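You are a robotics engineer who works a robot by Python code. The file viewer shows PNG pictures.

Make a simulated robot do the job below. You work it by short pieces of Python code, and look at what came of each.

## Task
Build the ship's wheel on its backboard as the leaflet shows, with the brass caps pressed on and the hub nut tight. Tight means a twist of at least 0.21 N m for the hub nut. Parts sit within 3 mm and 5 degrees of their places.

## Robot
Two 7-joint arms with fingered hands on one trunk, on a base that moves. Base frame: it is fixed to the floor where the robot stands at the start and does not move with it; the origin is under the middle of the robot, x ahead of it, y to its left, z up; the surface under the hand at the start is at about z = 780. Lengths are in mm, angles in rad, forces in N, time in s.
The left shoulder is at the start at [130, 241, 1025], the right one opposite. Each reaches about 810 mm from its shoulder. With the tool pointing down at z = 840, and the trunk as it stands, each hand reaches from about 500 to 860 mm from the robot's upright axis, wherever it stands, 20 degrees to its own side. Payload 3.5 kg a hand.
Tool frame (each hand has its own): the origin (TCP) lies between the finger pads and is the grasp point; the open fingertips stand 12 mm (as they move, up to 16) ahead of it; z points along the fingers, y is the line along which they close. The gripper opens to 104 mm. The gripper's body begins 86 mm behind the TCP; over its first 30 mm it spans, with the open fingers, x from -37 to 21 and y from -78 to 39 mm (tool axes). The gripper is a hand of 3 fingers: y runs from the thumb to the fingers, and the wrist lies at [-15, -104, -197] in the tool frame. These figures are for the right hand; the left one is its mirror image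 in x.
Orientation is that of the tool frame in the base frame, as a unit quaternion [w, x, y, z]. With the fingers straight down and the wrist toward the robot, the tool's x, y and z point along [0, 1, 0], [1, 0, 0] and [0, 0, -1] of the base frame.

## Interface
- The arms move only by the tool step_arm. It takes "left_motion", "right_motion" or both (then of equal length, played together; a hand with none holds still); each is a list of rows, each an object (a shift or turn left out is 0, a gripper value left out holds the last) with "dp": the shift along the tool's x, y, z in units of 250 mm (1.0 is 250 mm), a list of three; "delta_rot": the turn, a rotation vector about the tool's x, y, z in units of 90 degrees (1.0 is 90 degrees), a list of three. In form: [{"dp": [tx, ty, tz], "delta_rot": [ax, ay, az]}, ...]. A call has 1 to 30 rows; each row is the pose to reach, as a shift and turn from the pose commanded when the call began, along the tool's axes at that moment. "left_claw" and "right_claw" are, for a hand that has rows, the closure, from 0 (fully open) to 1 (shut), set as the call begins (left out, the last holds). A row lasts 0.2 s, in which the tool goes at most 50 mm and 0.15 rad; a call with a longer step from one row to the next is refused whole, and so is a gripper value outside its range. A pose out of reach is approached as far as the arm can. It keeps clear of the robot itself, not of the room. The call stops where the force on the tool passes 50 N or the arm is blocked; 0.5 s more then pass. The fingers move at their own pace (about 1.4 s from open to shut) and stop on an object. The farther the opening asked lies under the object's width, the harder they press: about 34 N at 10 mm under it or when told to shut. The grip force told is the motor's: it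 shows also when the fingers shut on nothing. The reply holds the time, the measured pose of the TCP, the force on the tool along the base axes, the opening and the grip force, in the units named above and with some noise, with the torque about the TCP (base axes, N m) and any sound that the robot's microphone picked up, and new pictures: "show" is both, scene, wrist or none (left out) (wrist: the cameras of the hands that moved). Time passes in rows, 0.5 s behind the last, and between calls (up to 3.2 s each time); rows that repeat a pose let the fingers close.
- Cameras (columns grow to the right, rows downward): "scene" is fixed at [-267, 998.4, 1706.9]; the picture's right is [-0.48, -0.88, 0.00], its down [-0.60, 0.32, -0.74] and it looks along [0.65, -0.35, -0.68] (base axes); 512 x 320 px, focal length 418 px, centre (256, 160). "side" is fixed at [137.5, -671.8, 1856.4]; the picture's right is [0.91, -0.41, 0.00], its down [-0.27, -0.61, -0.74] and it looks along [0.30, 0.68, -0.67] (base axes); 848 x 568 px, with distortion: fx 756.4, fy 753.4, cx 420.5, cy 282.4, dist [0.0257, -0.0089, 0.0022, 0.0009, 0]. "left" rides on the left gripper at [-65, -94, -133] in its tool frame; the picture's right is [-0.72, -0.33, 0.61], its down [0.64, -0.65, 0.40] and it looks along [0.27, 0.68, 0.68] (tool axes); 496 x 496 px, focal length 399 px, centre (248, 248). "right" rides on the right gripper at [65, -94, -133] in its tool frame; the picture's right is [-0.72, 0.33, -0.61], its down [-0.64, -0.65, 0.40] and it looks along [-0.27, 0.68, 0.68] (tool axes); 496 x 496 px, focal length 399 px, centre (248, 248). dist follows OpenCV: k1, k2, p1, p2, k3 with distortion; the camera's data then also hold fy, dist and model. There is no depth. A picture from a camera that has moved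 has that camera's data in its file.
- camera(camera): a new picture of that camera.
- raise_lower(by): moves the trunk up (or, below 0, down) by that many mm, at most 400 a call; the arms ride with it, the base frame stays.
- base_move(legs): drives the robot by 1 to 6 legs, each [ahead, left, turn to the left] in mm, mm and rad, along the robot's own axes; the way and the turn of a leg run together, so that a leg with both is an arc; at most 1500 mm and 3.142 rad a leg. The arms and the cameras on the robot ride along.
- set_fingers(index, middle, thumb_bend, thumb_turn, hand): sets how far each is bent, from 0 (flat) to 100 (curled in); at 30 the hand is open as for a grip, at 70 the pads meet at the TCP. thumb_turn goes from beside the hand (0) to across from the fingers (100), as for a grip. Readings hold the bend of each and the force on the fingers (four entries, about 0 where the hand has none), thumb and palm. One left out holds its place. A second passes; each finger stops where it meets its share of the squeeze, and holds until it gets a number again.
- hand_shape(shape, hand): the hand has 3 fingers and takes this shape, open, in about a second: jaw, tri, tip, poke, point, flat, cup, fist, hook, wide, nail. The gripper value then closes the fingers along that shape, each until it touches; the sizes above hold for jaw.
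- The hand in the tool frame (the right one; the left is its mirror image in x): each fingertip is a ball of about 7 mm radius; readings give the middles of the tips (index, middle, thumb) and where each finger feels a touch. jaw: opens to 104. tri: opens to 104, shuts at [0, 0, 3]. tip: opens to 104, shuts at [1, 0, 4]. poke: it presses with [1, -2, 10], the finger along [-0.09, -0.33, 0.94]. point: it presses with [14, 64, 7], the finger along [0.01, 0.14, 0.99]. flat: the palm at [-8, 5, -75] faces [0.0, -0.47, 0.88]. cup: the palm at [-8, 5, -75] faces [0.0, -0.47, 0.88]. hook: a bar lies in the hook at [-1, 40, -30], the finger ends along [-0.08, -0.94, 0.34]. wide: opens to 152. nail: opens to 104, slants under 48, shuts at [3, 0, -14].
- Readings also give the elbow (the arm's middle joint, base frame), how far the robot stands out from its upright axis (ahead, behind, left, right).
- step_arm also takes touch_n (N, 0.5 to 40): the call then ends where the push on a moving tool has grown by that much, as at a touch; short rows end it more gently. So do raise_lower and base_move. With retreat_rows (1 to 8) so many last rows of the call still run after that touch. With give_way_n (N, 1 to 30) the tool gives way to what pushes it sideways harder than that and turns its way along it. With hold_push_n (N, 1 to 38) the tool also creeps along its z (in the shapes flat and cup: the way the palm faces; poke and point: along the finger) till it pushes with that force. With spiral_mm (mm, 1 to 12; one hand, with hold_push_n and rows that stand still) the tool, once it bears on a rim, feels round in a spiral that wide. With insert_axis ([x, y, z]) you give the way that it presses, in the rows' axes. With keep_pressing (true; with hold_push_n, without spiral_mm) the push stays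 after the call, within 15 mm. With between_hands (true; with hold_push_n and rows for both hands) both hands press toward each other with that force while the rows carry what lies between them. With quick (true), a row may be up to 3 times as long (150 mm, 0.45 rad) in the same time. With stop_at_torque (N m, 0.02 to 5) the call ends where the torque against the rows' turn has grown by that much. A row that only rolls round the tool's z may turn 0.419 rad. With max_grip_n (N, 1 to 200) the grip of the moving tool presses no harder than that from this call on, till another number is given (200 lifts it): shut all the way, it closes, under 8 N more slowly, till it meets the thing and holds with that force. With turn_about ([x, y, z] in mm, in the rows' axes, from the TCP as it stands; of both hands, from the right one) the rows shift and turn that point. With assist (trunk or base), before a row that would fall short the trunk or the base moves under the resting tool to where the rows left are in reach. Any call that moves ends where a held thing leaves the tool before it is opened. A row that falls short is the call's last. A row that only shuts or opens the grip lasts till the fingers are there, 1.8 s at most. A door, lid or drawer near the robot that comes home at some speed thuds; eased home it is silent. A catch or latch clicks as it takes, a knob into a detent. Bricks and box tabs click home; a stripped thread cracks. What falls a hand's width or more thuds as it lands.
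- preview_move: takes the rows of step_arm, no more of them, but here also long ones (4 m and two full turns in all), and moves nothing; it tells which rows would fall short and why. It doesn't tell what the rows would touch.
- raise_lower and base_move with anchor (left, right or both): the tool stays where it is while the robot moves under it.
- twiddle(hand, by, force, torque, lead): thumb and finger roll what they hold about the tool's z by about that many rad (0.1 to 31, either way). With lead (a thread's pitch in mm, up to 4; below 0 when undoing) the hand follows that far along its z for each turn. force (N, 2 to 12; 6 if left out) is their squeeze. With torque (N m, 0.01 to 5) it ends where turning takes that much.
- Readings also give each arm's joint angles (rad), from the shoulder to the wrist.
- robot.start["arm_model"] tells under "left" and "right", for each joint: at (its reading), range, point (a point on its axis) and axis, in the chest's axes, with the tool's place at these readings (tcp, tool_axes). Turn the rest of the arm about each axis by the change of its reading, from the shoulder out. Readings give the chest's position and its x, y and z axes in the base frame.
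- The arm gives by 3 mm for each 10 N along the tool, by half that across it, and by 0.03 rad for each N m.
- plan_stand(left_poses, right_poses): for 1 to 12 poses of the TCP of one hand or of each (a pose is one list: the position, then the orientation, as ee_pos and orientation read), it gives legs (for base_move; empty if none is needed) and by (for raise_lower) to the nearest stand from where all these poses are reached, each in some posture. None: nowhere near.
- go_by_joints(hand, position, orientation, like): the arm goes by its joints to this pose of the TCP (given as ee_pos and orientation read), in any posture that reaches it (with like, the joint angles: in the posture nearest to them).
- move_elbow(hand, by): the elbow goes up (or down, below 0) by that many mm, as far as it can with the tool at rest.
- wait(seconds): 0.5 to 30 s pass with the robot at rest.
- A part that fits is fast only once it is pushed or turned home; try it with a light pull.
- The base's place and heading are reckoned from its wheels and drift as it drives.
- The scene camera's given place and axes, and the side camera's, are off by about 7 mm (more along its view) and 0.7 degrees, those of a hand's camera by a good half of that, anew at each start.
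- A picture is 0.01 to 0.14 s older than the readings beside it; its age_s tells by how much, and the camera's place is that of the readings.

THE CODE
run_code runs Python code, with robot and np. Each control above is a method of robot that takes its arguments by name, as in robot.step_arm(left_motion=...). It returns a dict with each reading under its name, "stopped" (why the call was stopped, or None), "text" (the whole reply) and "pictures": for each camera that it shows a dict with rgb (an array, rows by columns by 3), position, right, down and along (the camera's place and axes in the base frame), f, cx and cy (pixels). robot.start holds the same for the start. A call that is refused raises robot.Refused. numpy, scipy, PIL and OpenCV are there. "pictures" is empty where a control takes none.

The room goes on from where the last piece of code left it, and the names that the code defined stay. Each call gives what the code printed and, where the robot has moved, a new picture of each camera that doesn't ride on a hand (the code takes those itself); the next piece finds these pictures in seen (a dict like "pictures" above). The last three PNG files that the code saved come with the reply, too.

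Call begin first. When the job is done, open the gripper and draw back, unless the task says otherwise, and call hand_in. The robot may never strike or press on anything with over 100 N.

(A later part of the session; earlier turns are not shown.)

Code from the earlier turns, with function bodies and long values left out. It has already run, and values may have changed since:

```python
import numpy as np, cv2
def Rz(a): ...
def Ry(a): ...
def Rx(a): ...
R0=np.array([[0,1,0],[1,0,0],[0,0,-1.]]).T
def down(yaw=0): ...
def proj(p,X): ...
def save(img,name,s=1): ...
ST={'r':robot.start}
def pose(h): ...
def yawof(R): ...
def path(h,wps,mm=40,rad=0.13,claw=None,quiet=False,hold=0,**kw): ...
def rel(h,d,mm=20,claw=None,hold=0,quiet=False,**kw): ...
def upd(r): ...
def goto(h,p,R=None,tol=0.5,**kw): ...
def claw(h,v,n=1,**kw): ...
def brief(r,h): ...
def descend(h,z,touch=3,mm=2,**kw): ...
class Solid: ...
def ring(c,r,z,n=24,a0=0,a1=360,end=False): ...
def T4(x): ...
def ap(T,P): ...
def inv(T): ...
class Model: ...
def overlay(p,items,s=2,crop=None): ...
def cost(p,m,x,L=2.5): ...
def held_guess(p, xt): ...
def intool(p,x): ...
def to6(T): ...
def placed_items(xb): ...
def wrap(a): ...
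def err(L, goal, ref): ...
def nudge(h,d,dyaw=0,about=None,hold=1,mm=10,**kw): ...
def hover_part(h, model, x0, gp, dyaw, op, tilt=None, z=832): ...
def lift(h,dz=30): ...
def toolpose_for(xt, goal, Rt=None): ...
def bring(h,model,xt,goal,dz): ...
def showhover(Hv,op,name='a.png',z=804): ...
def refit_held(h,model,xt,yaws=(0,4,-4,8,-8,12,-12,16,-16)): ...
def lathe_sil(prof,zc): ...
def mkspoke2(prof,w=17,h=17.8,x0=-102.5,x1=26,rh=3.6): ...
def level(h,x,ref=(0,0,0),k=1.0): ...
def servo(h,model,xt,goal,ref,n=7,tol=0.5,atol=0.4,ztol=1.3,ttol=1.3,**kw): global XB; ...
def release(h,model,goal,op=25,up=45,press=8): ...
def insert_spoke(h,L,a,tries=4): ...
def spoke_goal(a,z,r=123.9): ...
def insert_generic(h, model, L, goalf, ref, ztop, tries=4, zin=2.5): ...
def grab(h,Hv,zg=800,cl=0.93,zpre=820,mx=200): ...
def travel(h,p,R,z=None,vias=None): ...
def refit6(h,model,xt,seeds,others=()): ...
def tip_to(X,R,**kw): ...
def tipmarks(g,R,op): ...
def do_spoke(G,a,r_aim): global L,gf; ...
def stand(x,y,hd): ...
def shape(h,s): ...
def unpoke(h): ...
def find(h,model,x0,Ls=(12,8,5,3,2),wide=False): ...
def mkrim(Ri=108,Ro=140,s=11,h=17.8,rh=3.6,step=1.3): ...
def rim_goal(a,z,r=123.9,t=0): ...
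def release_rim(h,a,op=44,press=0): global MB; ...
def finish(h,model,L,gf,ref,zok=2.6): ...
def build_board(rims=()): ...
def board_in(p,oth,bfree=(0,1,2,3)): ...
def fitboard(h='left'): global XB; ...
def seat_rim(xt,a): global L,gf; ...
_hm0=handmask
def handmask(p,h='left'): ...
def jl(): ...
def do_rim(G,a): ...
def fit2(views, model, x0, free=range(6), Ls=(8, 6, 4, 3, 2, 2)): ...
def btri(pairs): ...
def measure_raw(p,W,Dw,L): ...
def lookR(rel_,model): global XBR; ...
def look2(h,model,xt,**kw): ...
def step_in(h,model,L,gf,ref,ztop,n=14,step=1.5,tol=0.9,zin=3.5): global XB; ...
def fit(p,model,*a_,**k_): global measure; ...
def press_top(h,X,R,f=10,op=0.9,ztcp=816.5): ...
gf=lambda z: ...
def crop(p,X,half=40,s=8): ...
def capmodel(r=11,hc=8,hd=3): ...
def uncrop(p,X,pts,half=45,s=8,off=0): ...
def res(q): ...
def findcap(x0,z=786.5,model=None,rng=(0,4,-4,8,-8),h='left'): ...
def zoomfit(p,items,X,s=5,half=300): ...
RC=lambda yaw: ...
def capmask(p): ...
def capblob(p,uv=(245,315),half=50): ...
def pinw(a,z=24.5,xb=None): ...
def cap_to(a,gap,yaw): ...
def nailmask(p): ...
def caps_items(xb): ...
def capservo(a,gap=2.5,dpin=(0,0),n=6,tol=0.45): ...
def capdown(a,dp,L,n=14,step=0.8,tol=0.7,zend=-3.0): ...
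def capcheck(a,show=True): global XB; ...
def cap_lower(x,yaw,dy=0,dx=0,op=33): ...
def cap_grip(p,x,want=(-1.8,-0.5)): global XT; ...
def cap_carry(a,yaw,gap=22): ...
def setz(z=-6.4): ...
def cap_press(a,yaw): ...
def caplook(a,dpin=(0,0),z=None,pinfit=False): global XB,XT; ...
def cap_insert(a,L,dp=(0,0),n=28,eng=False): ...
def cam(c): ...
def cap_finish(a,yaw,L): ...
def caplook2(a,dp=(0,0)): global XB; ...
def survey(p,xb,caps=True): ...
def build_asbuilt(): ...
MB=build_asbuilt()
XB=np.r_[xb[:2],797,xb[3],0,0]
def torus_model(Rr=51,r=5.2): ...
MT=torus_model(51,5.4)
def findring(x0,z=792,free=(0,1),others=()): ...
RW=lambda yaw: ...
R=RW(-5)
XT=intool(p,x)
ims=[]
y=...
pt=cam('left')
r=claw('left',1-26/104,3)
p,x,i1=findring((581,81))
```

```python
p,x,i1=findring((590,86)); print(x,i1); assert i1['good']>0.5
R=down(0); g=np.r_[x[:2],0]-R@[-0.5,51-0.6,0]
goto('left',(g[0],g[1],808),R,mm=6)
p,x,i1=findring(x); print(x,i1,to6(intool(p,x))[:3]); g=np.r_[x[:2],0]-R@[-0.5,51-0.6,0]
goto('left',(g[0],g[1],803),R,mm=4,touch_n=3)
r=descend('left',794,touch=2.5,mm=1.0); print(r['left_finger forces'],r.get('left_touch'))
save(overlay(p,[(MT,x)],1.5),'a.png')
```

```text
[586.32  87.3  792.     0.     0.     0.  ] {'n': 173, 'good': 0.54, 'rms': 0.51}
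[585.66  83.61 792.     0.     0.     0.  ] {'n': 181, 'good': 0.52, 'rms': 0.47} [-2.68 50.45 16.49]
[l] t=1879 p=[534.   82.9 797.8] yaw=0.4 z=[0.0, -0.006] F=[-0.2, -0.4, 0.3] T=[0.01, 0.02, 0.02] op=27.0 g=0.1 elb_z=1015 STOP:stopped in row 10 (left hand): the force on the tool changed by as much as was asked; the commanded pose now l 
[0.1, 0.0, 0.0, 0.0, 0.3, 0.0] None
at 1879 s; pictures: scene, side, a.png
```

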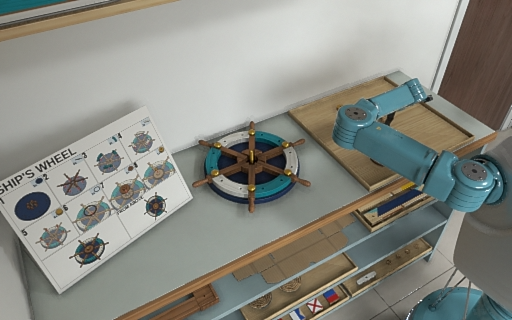

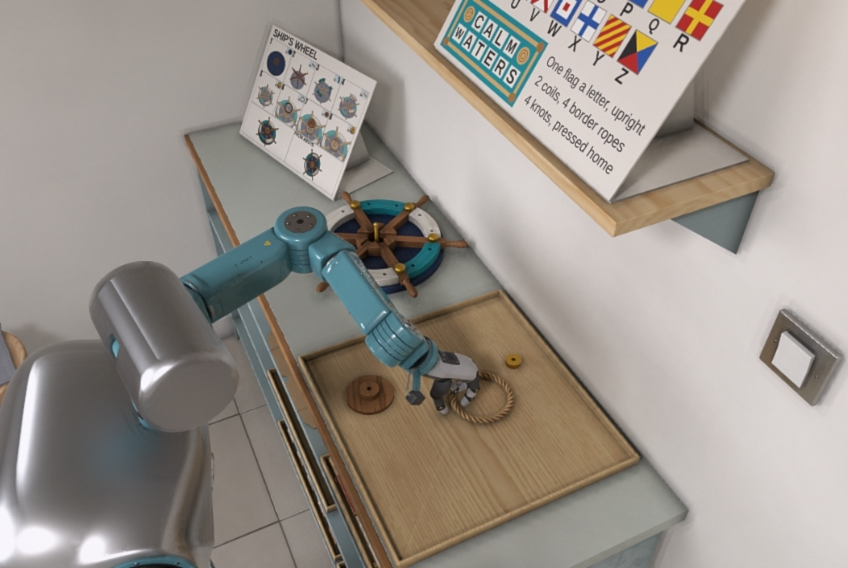

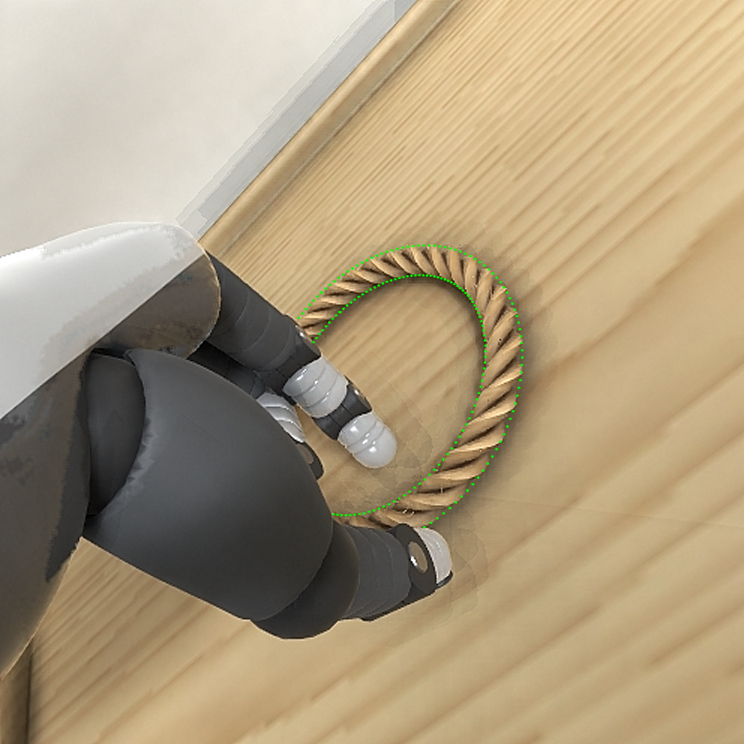

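```python
r=claw('left',1-4/104,6,max_grip_n=200,hold_push_n=2); brief(r,'left'); print(r['left_finger forces'],r['left_fingertips'],r.get('left_touch'))
p,x,i1=findring(x); XT=intool(p,x); print(x,i1,to6(XT)[:3])
r=rel('left',(0,0,12),mm=2); ims=[]
for k in range(4):
    r=upd(robot.wait(seconds=0.5 if k==0 else 5)); q=cam('left'); q['hand']='left'
    c=[fit(q,MT,held_guess(q,XT)+[0,0,-dz,0,0,0],free=(0,1,2,4,5),Ls=(7,5,4,3)) for dz in (0,3,6)]; y,i=max(c,key=lambda t:t[1]['good'])
    print(y,i,to6(intool(q,y))[:3],r['left_opening'],r['left_finger forces'],r.get('left_touch')); ims.append(q['rgb'][130:426,150:410])
save(np.hstack([ims[0],ims[-1],cv2.absdiff(ims[0],ims[-1])*3]),'a.png',2)
```

```text
[l] t=1882 p=[533.9  82.8 797.3] yaw=0.4 z=[-0.006, -0.003] F=[-0.5, 0.2, 1.0] T=[-0.03, 0.01, 0.0] op=8.8 g=16.4 elb_z=1016  
[13.7, 0.0, 0.0, 0.0, 13.6, 0.1] [[-1.5, 9.5, 2.7], [9.3, -1.7, -59.0], [-0.1, -10.0, 1.8]] [[-2.2, 5.2, 3.0], None, [-0.9, -5.0, 3.3]]
[582.74  82.99 792.     0.     0.     0.  ] {'n': 156, 'good': 0.51, 'rms': 0.53} [ 0.64 49.27  6.41]
[l] t=1884 p=[535.   84.  809.8] yaw=0.4 z=[-0.006, -0.003] F=[0.7, 0.1, -0.1] T=[-0.05, -0.01, 0.01] op=8.1 g=14.5 elb_z=1020  
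[585.03  81.7  798.12   0.05   3.07  -0.01] {'n': 162, 'good': 0.59, 'rms': 0.45} [-1.59 51.14 10.92] 9.3 [12.3, 0.0, 0.0, 0.0, 12.3, 0.0] [[-1.4, 5.7, 3.0], None, [0.0, -5.3, 3.6]]
[585.95  81.63 795.85   0.05   4.34  -0.85] {'n': 166, 'good': 0.61, 'rms': 0.5} [-1.67 52.07 13.09] 9.3 [15.3, 0.1, 0.1, 0.1, 15.4, 0.1] [[-1.2, 6.2, 2.7], None, [-1.0, -4.9, 2.5]]
[590.09  85.01 793.93   0.04  -1.97  -3.29] {'n': 156, 'good': 0.41, 'rms': 0.55} [ 1.79 56.25 14.98] 9.2 [16.0, 0.0, 0.0, 0.0, 16.1, 0.1] [[-2.1, 4.7, 2.9], None, [-0.8, -4.8, 2.8]]
[586.27  82.59 796.99   0.04   2.04  -1.8 ] {'n': 159, 'good': 0.6, 'rms': 0.51} [-0.7  52.41 11.93] 9.1 [15.9, 0.0, 0.0, 0.1, 15.9, 0.0] [[-2.0, 5.0, 3.3], None, [-2.4, -6.5, 2.8]]
at 1900 s; pictures: scene, side, a.png
```

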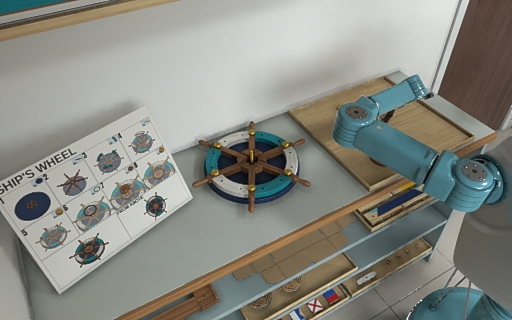

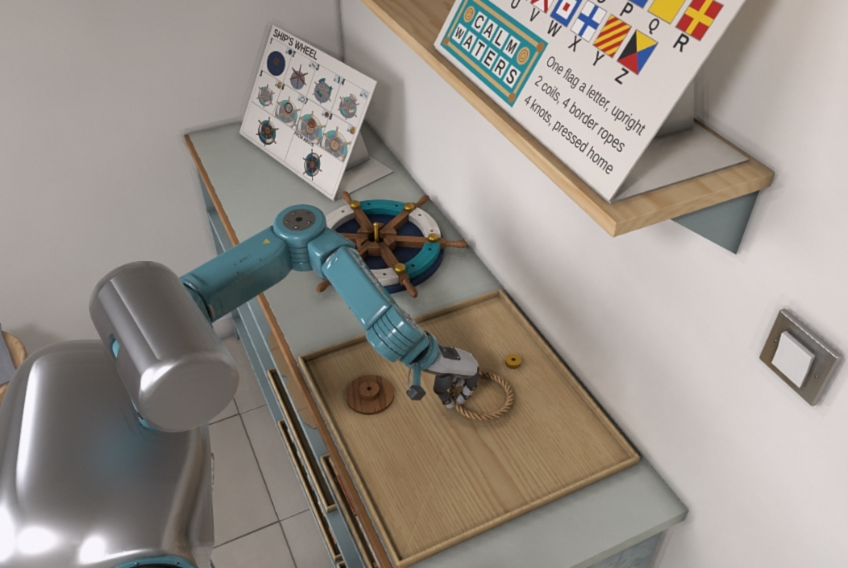

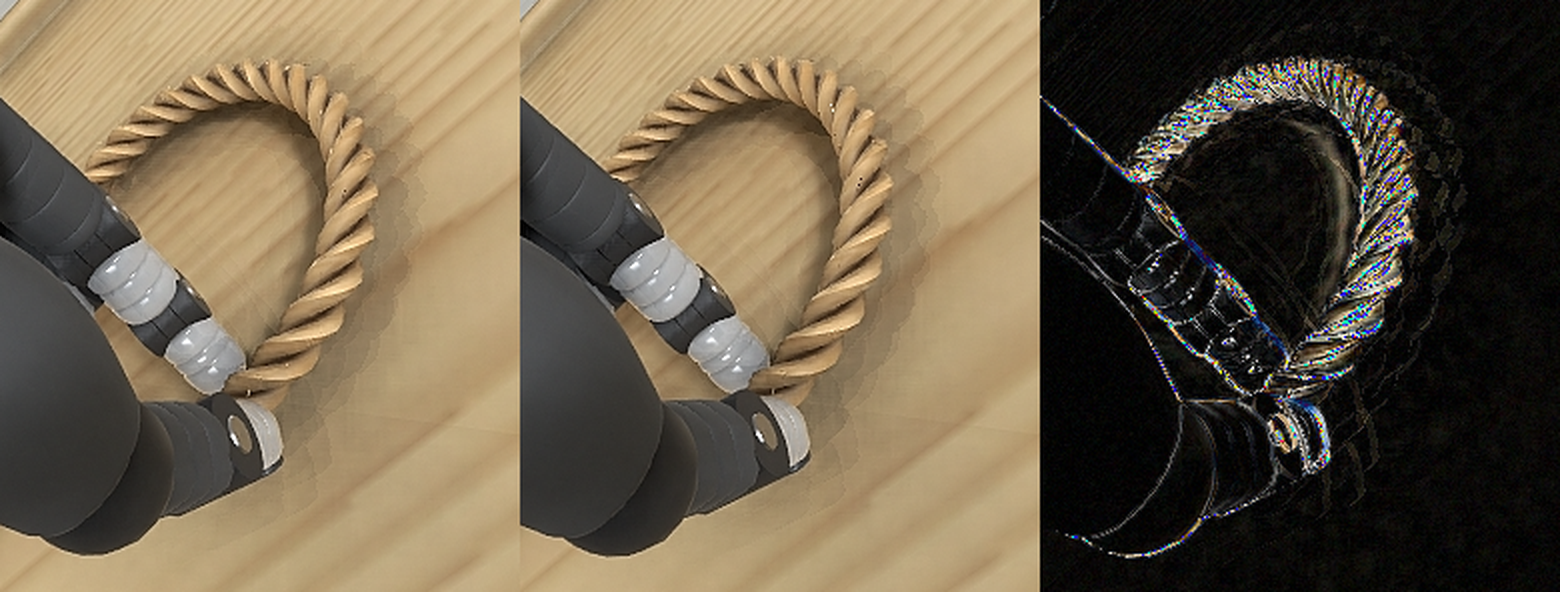

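```python
def heldring(q,XT_):
    c=[]
    for tl in (0,3,6,-3):
        Tz=np.eye(4); Tz[:3,:3]=Rx(tl); Tz[:3,3]=np.array([0,0,5])-Tz[:3,:3]@[0,0,5]
        c.append(fit(q,MT,held_guess(q,Tz@XT_),free=(0,1,2,4,5),Ls=(6,5,4,3),prior=(1.5,1.5,1,9,.5,.5)))
    return max(c,key=lambda t:t[1]['good'])
XT=intool(q,y)
r=rel('left',(0,0,12),mm=2); ims=[]
for k in range(4):
    r=upd(robot.wait(seconds=0.5 if k==0 else 5)); q=cam('left'); q['hand']='left'
    y,i=heldring(q,XT); print(y,i,to6(intool(q,y))[:3],r['left_opening'],r['left_finger forces'],r.get('left_touch')); ims.append(q['rgb'][130:426,150:410])
save(np.hstack([ims[0],ims[-1],cv2.absdiff(ims[0],ims[-1])*3]),'a.png',2)
```

```text
[l] t=1901 p=[535.7  82.3 822. ] yaw=0.5 z=[-0.006, -0.003] F=[-0.2, -0.8, 0.0] T=[-0.01, 0.04, -0.04] op=9.1 g=18.4 elb_z=1028  
Traceback (most recent call last):
  File "code174", line 11, in <module>
    y,i=heldring(q,XT); print(y,i,to6(intool(q,y))[:3],r['left_opening'],r['left_finger forces'],r.get('left_touch')); ims.append(q['rgb'][130:426,150:410])
        ~~~~~~~~^^^^^^
  File "code174", line 5, in heldring
    c.append(fit(q,MT,held_guess(q,Tz@XT_),free=(0,1,2,4,5),Ls=(6,5,4,3),prior=(1.5,1.5,1,9,.5,.5)))
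             ~~~^^^^^^^^^^^^^^^^^^^^^^^^^^^^^^^^^^^^^^^^^^^^^^^^^^^^^^^^^^^^^^^^^^^^^^^^^^^^^^^^^^^
  File "code95", line 6, in fit
    try: return _fit0(p,model,*a_,**k_)
                ~~~~~^^^^^^^^^^^^^^^^^^
ValueError: operands could not be broadcast together with shapes (5,) (6,)
at 1902 s; pictures: scene, side
```

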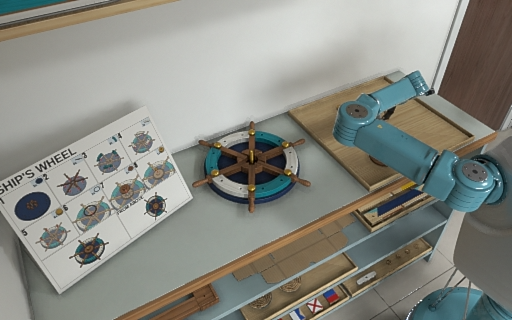

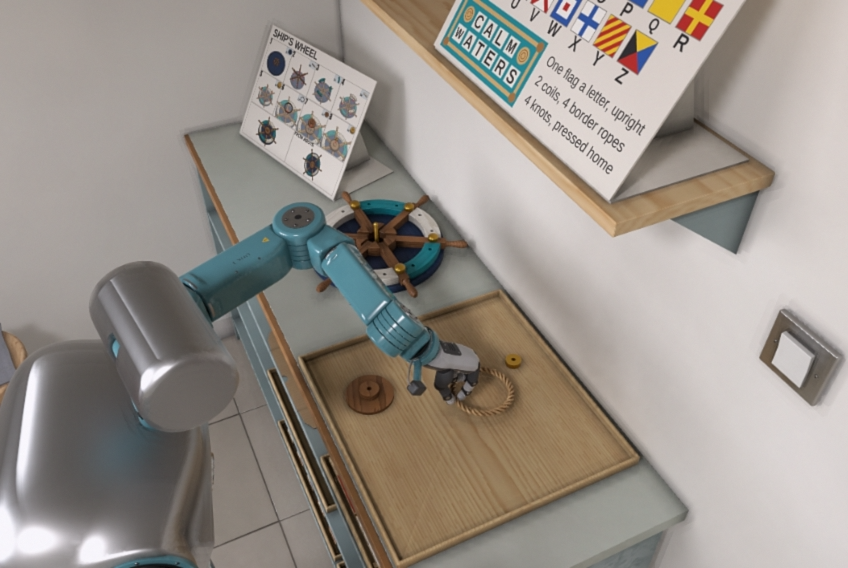

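```python
_mt=torus_model(51,5.4)
MG=Model([],[(lambda f: (lambda c: f(c-[51,0,0])+[51,0,0]))(f) for f in _mt.curves],step=1.5); MG.lin=False
def heldring(q,x0=None,others=()):
    g=q['tcp']+q['Rt']@np.array([-0.7,0,5.8]); yw=yawof(q['Rt']); c=[]
    for tl in (0,3,6,9):
        for da in (0,3,-3):
            x,i=fit(q,MG,np.r_[g,yw+da,tl,0],free=(3,4,5),others=list(others),Ls=(6,5,4,3)); c.append((x,i))
    x,i=max(c,key=lambda t:t[1]['good'])
    return x,i
ims=[]
for k in range(4):
    r=upd(robot.wait(seconds=0.5 if k==0 else 4)); q=cam('left'); q['hand']='left'
    y,i=heldring(q); print(y,i,'centre',ap(T4(y),[51,0,0]),'normal',T4(y)[:3,2],r['left_opening'],r['left_finger forces'],r.get('left_touch')); ims.append(q['rgb'][130:426,150:410])
save(np.hstack([ims[0],ims[-1],cv2.absdiff(ims[0],ims[-1])*3]),'a.png',2); save(overlay(q,[(MG,y)],2),'b.png')
```

```text
[535.4   81.35 815.56  -1.95   3.16   1.77] {'n': 161, 'good': 0.38, 'rms': 0.49} centre [586.29  79.62 812.75] normal [ 0.05 -0.03  1.  ] 9.4 [16.3, 0.0, 0.0, 0.0, 16.2, 0.0] [[-1.7, 5.1, 2.6], None, [-0.7, -5.8, 2.8]]
[535.5   81.36 815.57  -2.1    2.47   2.32] {'n': 161, 'good': 0.4, 'rms': 0.52} centre [586.41  79.5  813.36] normal [ 0.04 -0.04  1.  ] 9.4 [16.1, 0.1, 0.0, 0.1, 16.1, 0.1] [[-2.1, 5.1, 3.6], None, [-1.4, -5.3, 3.0]]
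[535.49  81.46 815.56  -2.23   3.03   1.64] {'n': 160, 'good': 0.39, 'rms': 0.48} centre [586.38  79.48 812.87] normal [ 0.05 -0.03  1.  ] 9.4 [16.0, 0.0, 0.0, 0.0, 16.1, 0.0] [[-1.8, 5.4, 3.9], None, [-0.7, -6.1, 2.7]]
[535.49  81.46 815.56  -2.1    2.43   2.4 ] {'n': 158, 'good': 0.4, 'rms': 0.53} centre [586.41  79.59 813.4 ] normal [ 0.04 -0.04  1.  ] 9.4 [16.1, 0.0, 0.1, 0.1, 16.1, 0.0] [[-1.9, 4.3, 2.5], None, [-1.2, -5.6, 2.5]]
at 1914 s; pictures: scene, side, a.png, b.png
```

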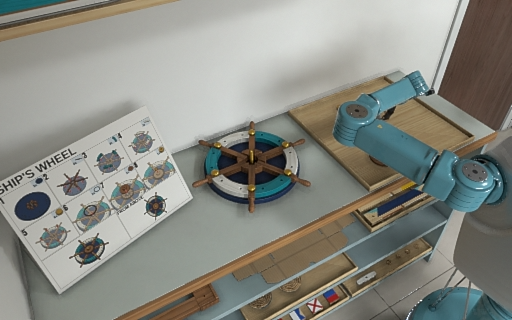

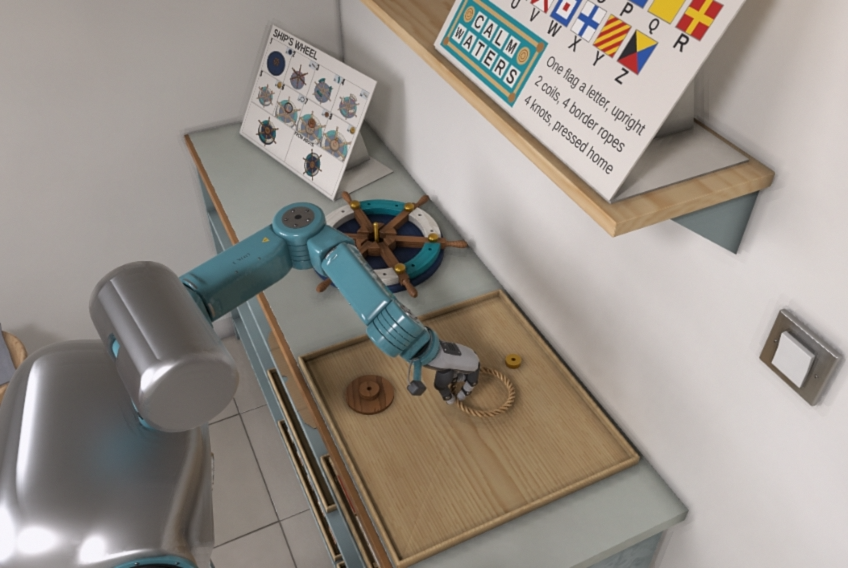

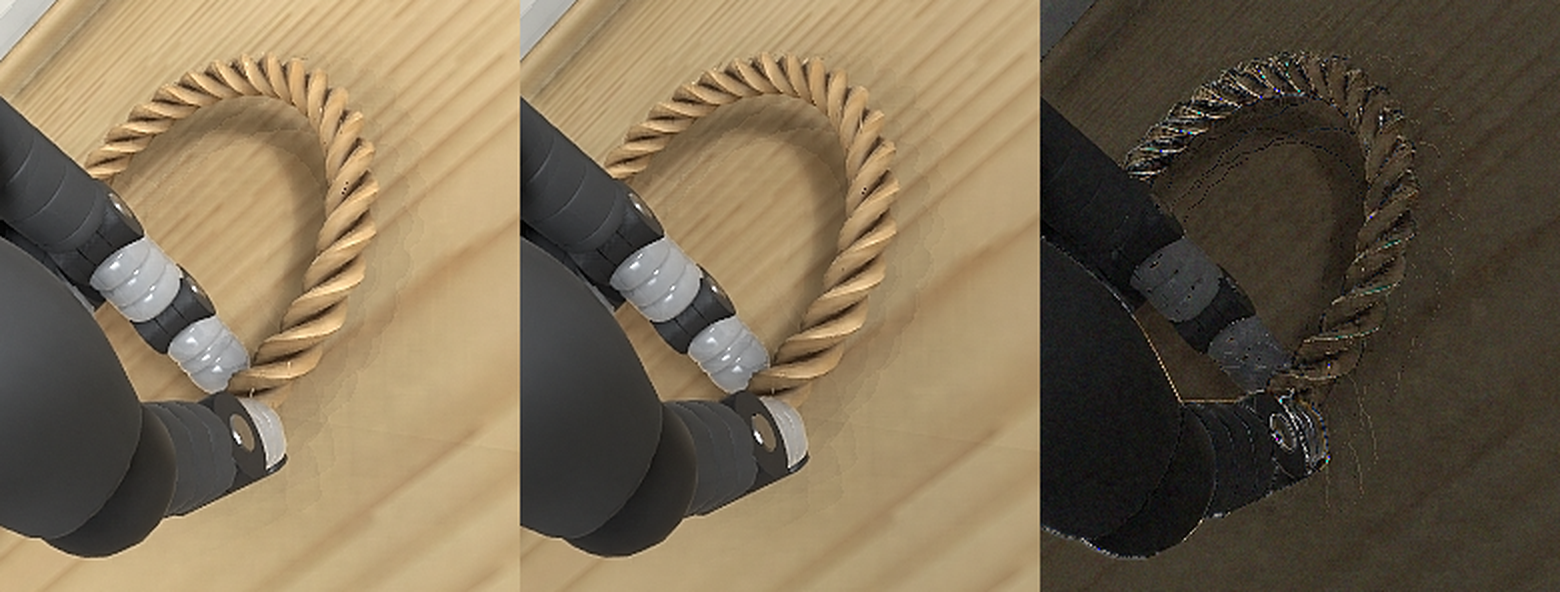

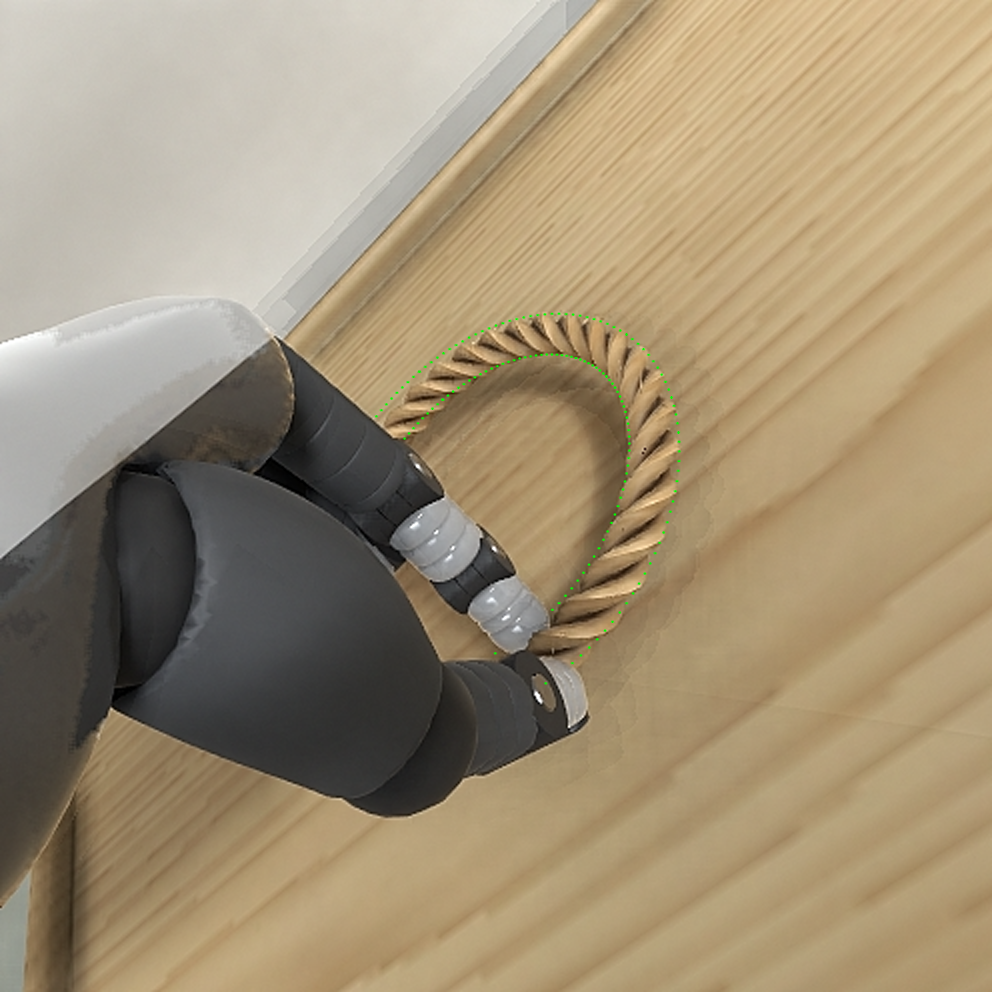

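```python
def heldring(q,others=()):
    g=q['tcp']+q['Rt']@np.array([-0.7,0,7.3]); yw=yawof(q['Rt']); c=[]
    for tl in (0,3,6):
        for da in (0,3,-3):
            x,i=fit(q,MG,np.r_[g,yw+da,tl,0],free=(3,4,5),others=list(others),Ls=(6,5,4,3)); x,i=fit(q,MG,x,free=(2,3,4,5),others=list(others),Ls=(4,3,3)); c.append((x,i))
    return max(c,key=lambda t:t[1]['good'])
y,i=heldring(q); print(y,i,to6(intool(q,y)),T4(y)[:3,2]); CRT=q['Rt'].T@(ap(T4(y),[51,0,0])-q['tcp']); print('centre in tool',CRT)
goto('left',(536,82,900),down(0),mm=20)
yw=31.9; R=down(yw); t=np.r_[XB[:2],0]-R@CRT; t[2]=900
r=path('left',[((520,320,900),down(15)),(t,R)],mm=30); goto('left',t,R); jl()
def ringlook():
    global XB
    upd(robot.wait(seconds=0.5)); p=cam('left'); p['hand']='left'
    y,i=heldring(p); c=ap(T4(y),[51,0,0])
    m=_hm0(p,'left').astype(np.uint8); uv=proj(p,ap(T4(y),ring((51,0),51,0,48))); cv2.polylines(m,[uv.round().astype(np.int32)],True,1,30); p2=dict(p); p2['mask']=m>0
    xb,i2=board_in(p2,caps_items(XB))
    if i2['good']>0.6: XB=xb.copy()
    d=xb[:2]-c[:2]; print('d',d,'centre h %.1f grip h %.1f'%(c[2]-xb[2],y[2]-xb[2]),'normal',T4(y)[:2,2].round(3),i['good'],i2['good'],xb[:4],ST['r']['left_mean force'],ST['r']['left_finger forces'],'tcpz %.1f'%pose('left')[0][2])
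    return dict(p=p,x=y,xb=xb,d=d,h=c[2]-xb[2])
L=ringlook()
rel('left',np.r_[L['d'],-30],mm=4,touch_n=3); L=ringlook()
save(overlay(L['p'],[(MG,L['x']),(MB,L['xb'])],2),'a.png')
```

```text
[535.49  81.46 813.31  -2.04   2.52  -0.96] {'n': 157, 'good': 0.54, 'rms': 0.45} [ -0.7    0.     8.05  92.25  -2.25 179.22] [0.04 0.02 1.  ]
centre in tool [-2.7  50.92 10.06]
[l] t=1920 p=[530.2 536.1 899.9] yaw=32.1 z=[0.005, 0.004] F=[0.2, -0.6, -0.4] T=[-0.02, -0.05, 0.01] op=9.1 g=17.6 elb_z=1010  
joint margins [0.88 1.03 1.13 0.83 1.73 0.56 2.17] elbow [175.0, 551.6, 1012.1]
d [-2.13  1.11] centre h 90.9 grip h 93.2 normal [0.03 0.03] 0.76 0.81 [574.92 562.11 796.94   1.91] [-0.19, 0.19, -0.18] [15.8, 0.1, 0.0, 0.0, 15.8, 0.0] tcpz 900.2
[l] t=1924 p=[529.6 537.8 870.5] yaw=31.6 z=[-0.001, -0.002] F=[-0.3, 0.5, 0.0] T=[0.01, -0.01, 0.01] op=9.1 g=17.7 elb_z=1007  
d [ 0.38 -0.9 ] centre h 64.9 grip h 66.8 normal [ 0.05 -0.01] 0.32 0.74 [574.53 561.67 796.46   1.88] [-0.23, 0.06, -0.34] [17.5, 0.0, 0.0, 0.0, 17.5, 0.0] tcpz 870.7
at 1925 s; pictures: scene, side, a.png
```

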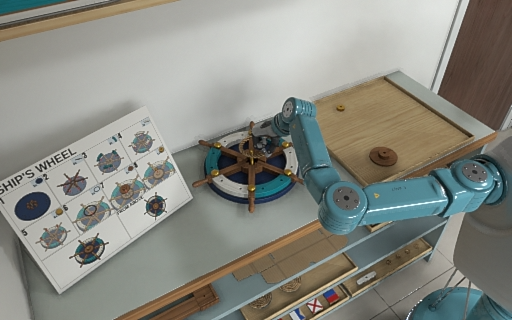

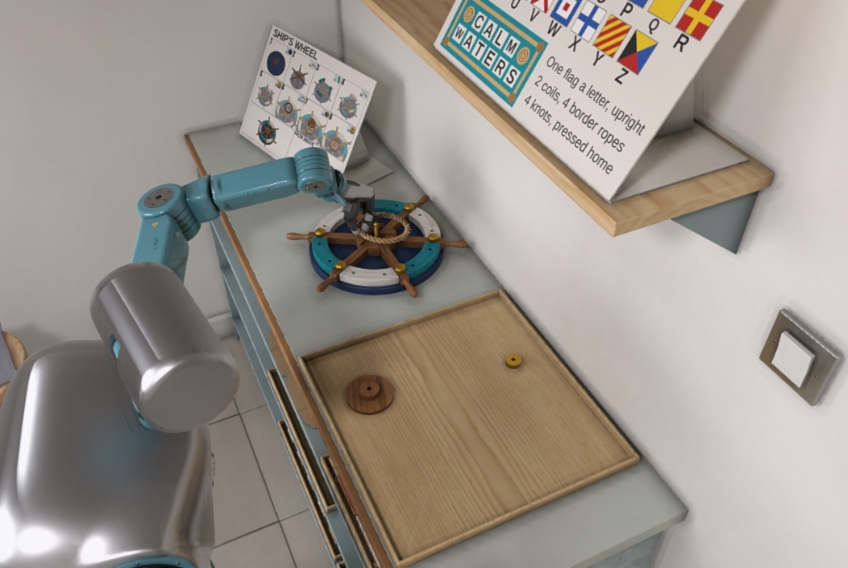

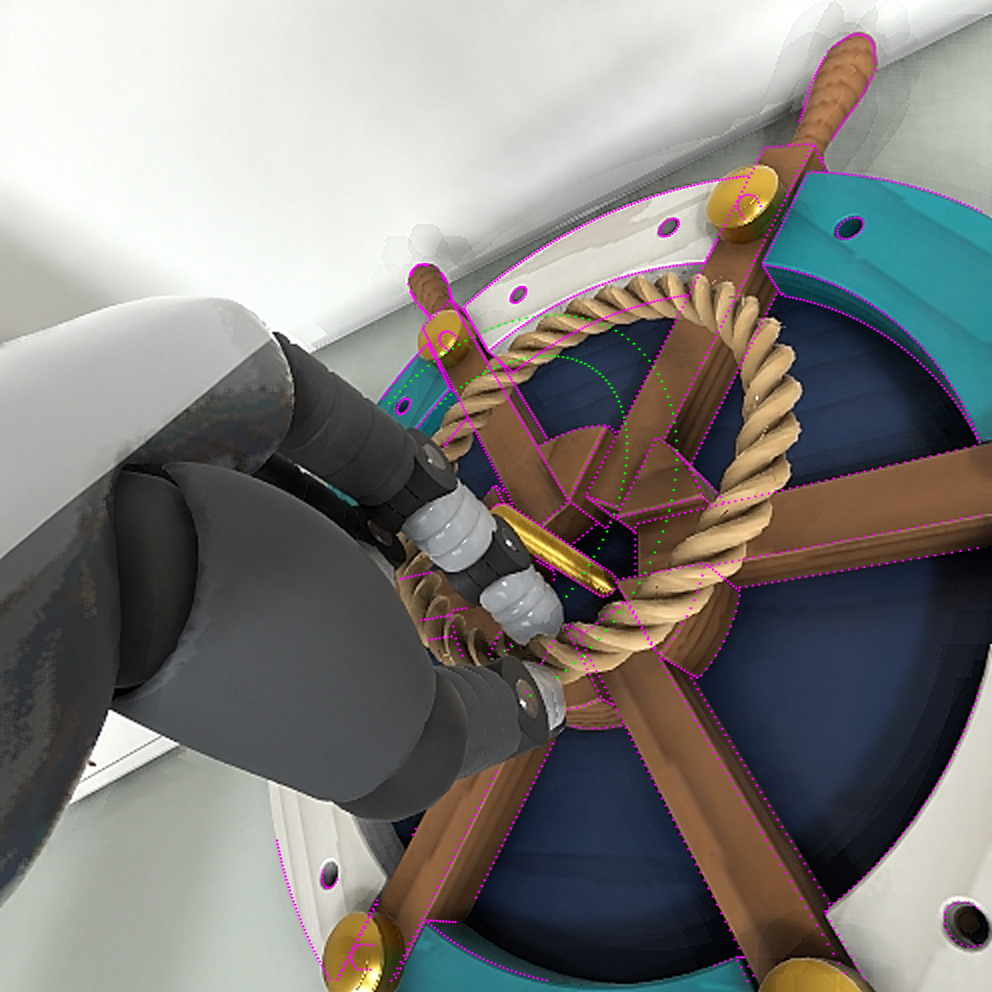

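```python
def heldring_wide(q):
    g=q['tcp']+q['Rt']@np.array([-0.7,0,7.0]); yw=yawof(q['Rt']); c=[]
    for tl in (0,6,12):
        for da in (0,-8,-16,8):
            for ro in (0,-15,-30,-45,15):
                c.append(fit(q,MG,np.r_[g,yw+da,tl,ro],free=(3,4,5),Ls=(12,8,5)))
    c=sorted(c,key=lambda t:-t[1]['good'])[:5]
    c=[fit(q,MG,x,free=range(6),Ls=(5,4,3,3),prior=(1,1,1,.1,.1,.1)) for x,i in c]
    return max(c,key=lambda t:t[1]['good'])
r=upd(robot.wait(seconds=0.5)); q=cam('left'); q['hand']='left'; print(r['left_fingertips'],r['left_finger forces'],r.get('left_touch'),r['left_opening'])
y,i=heldring_wide(q); print(y,i,'centre',ap(T4(y),[51,0,0]),T4(y)[:3,2])
save(overlay(q,[(MG,y)],2),'a.png')
```

```text
[[-3.3, 9.6, 2.8], [9.3, -1.7, -59.0], [-1.2, -10.1, 2.2]] [17.4, 0.0, 0.0, 0.0, 17.4, 0.0] [[-3.2, 6.5, 2.8], None, [-2.1, -4.8, 2.7]] 8.9
[530.12 536.98 863.01  16.96   4.54  -1.5 ] {'n': 182, 'good': 0.7, 'rms': 0.53} centre [578.75 551.81 858.97] [0.07 0.05 1.  ]
at 1925 s; pictures: scene, side, a.png
```

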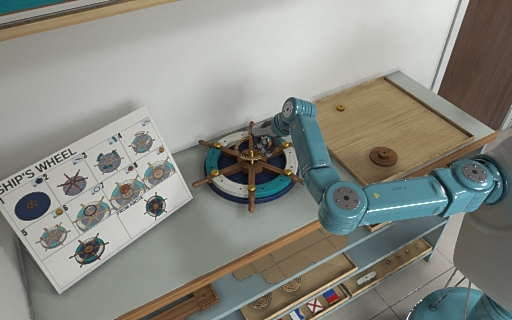

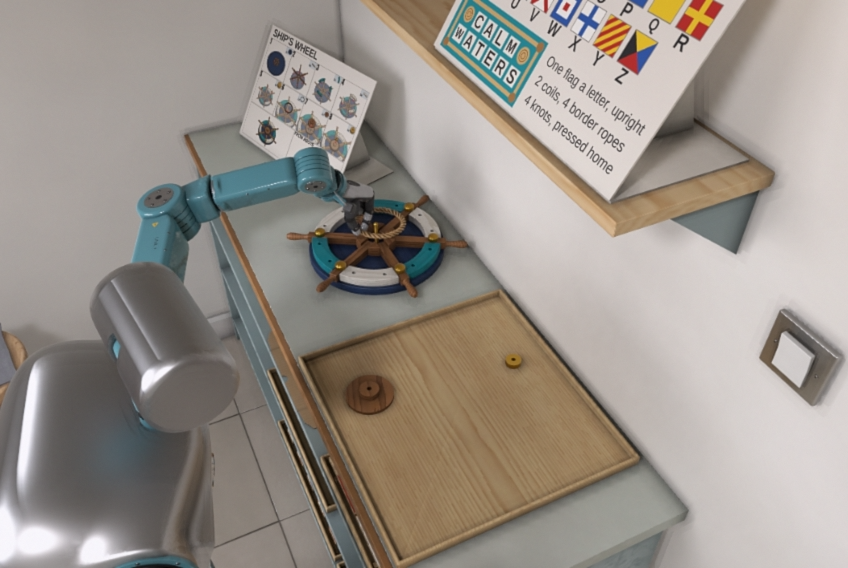

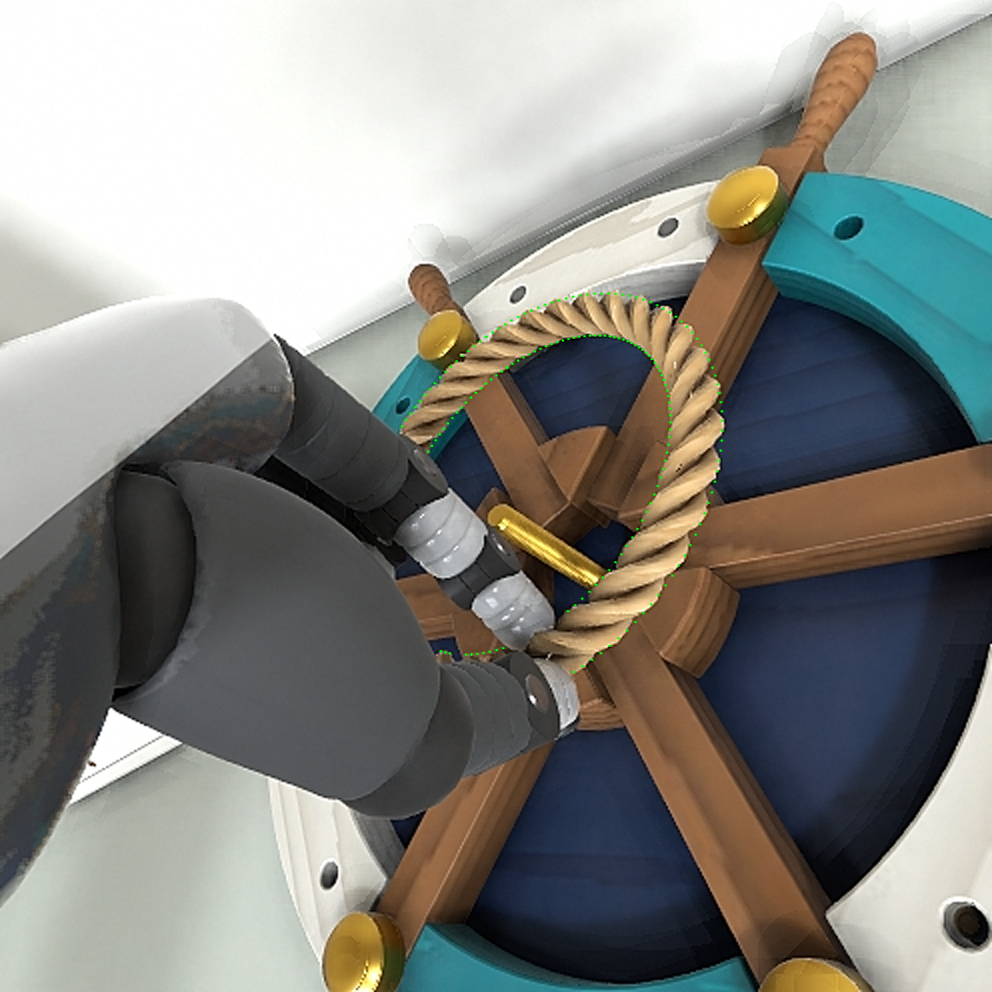

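```python
r=rel('left',(0,0,-18),mm=4,touch_n=3)
ims=[]
for k in range(6):
    r=upd(robot.wait(seconds=0.5)); q=cam('left'); ims.append(q['rgb'][110:400,170:440]); print(r['left_fingertips'],r['left_finger forces'],r.get('left_touch'),r['left_opening'])
save(np.vstack([np.hstack(ims[:3]),np.hstack(ims[3:])]),'a.png',1.8)
```

```text
[l] t=1927 p=[527.8 536.9 851.2] yaw=31.7 z=[-0.001, -0.002] F=[0.1, -0.5, 0.0] T=[0.02, -0.02, 0.02] op=8.6 g=16.1 elb_z=1002  
[[-0.8, 7.8, 3.3], [9.3, -1.7, -59.0], [-4.8, -11.2, 3.3]] [13.0, 0.1, 0.1, 0.0, 12.8, 0.0] [[-2.9, 4.9, 3.2], None, [-2.0, -6.3, 2.8]] 8.7
[[-0.7, 9.2, 3.5], [9.3, -1.7, -59.0], [-5.3, -10.0, 2.7]] [13.0, 0.0, 0.0, 0.0, 12.9, 0.1] [[-2.0, 5.0, 3.4], None, [-2.6, -6.0, 3.1]] 8.5
[[-0.7, 9.2, 3.5], [9.3, -1.7, -59.0], [-3.4, -10.7, 3.3]] [12.9, 0.1, 0.0, 0.0, 12.8, 0.1] [[-2.5, 6.3, 2.8], None, [-2.0, -7.0, 2.8]] 8.4
[[-0.7, 9.2, 3.5], [9.3, -1.7, -59.0], [-1.9, -11.3, 2.6]] [12.8, 0.0, 0.1, 0.0, 12.9, 0.1] [[-1.0, 5.1, 2.8], None, [-0.9, -6.3, 3.2]] 8.1
[[-0.7, 9.2, 3.5], [9.3, -1.7, -59.0], [-1.5, -11.4, 2.8]] [12.7, 0.0, 0.1, 0.0, 12.7, 0.1] [[-1.6, 6.0, 2.1], None, [-0.8, -4.7, 3.7]] 8.3
[[-0.7, 9.2, 3.5], [9.3, -1.7, -59.0], [-1.5, -11.4, 2.8]] [12.7, 0.0, 0.0, 0.0, 12.7, 0.0] [[-1.0, 6.2, 2.9], None, [-1.4, -4.9, 3.4]] 8.3
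at 1930 s; pictures: scene, side, a.png
```

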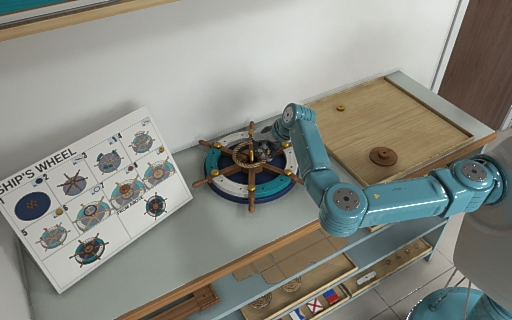

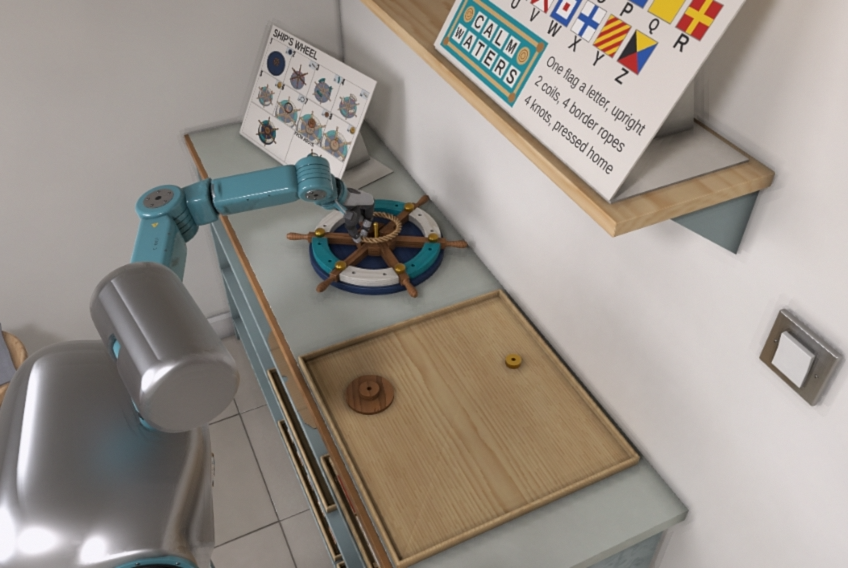

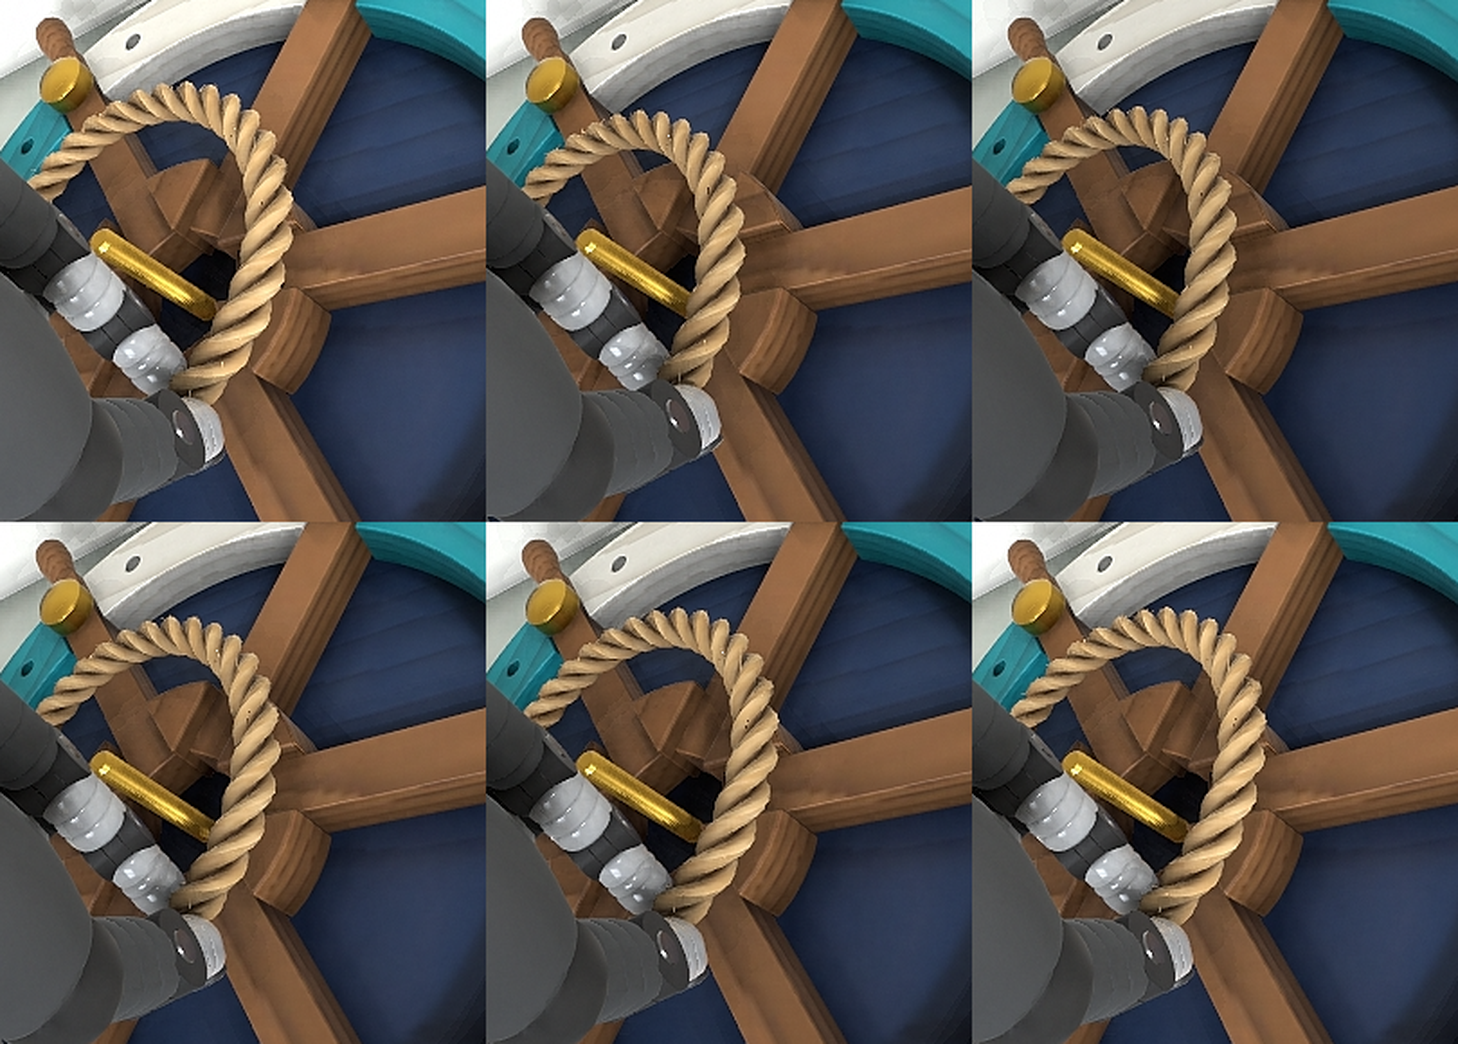

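```python
def heldring(q,others=()):
    g=q['tcp']+q['Rt']@np.array([-1.2,-0.5,7.0]); yw=yawof(q['Rt']); c=[]
    for tl in (2,7):
        for da in (0,-6,-12,-20,6,12):
            c.append(fit(q,MG,np.r_[g,yw+da,tl,0],free=(3,4,5),Ls=(10,7,5)))
    c=sorted(c,key=lambda t:-t[1]['good'])[:4]
    c=[fit(q,MG,x,free=range(6),Ls=(5,4,3,3),prior=(1,1,1,.1,.1,.1)) for x,i in c]
    return max(c,key=lambda t:t[1]['good'])
L=ringlook(); print(L['x'])
for k in range(2):
    rel('left',np.r_[np.clip(L['d'],-4,4),max(-9,34-L['h'])],mm=3,touch_n=3,quiet=True); upd(robot.wait(seconds=1.5)); L=ringlook(); print(L['x'],ST['r'].get('left_touch'))
save(overlay(L['p'],[(MG,L['x']),(MB,L['xb'])],2),'a.png')
```

```text
d [ 2.31 -0.64] centre h 45.3 grip h 48.5 normal [0.02 0.09] 0.76 0.77 [575.35 561.46 797.88   1.82] [0.24, -0.08, -0.33] [12.7, 0.0, 0.0, 0.1, 12.6, 0.0] tcpz 851.4
[530.02 534.9  846.41  32.3    3.59  -3.62]
d [ 0.15 -0.68] centre h 35.8 grip h 39.1 normal [0.02 0.09] 0.71 0.78 [573.75 561.37 797.07   1.81] [-0.11, 0.33, -0.14] [12.7, 0.1, 0.0, 0.0, 12.7, 0.0] tcpz 842.6
[530.47 535.01 836.16  32.09   3.64  -3.66] [[-0.9, 6.0, 2.0], None, [-0.8, -4.4, 3.3]]
d [0.57 0.84] centre h 35.0 grip h 38.3 normal [0.02 0.09] 0.76 0.79 [574.11 561.74 796.14   1.8 ] [0.19, -0.1, 0.03] [12.7, 0.0, 0.1, 0.0, 12.7, 0.0] tcpz 840.9
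[530.09 534.39 834.44  31.38   3.72  -3.86] [[-1.0, 5.8, 2.9], None, [-1.2, -5.3, 2.9]]
at 1936 s; pictures: scene, side, a.png
```

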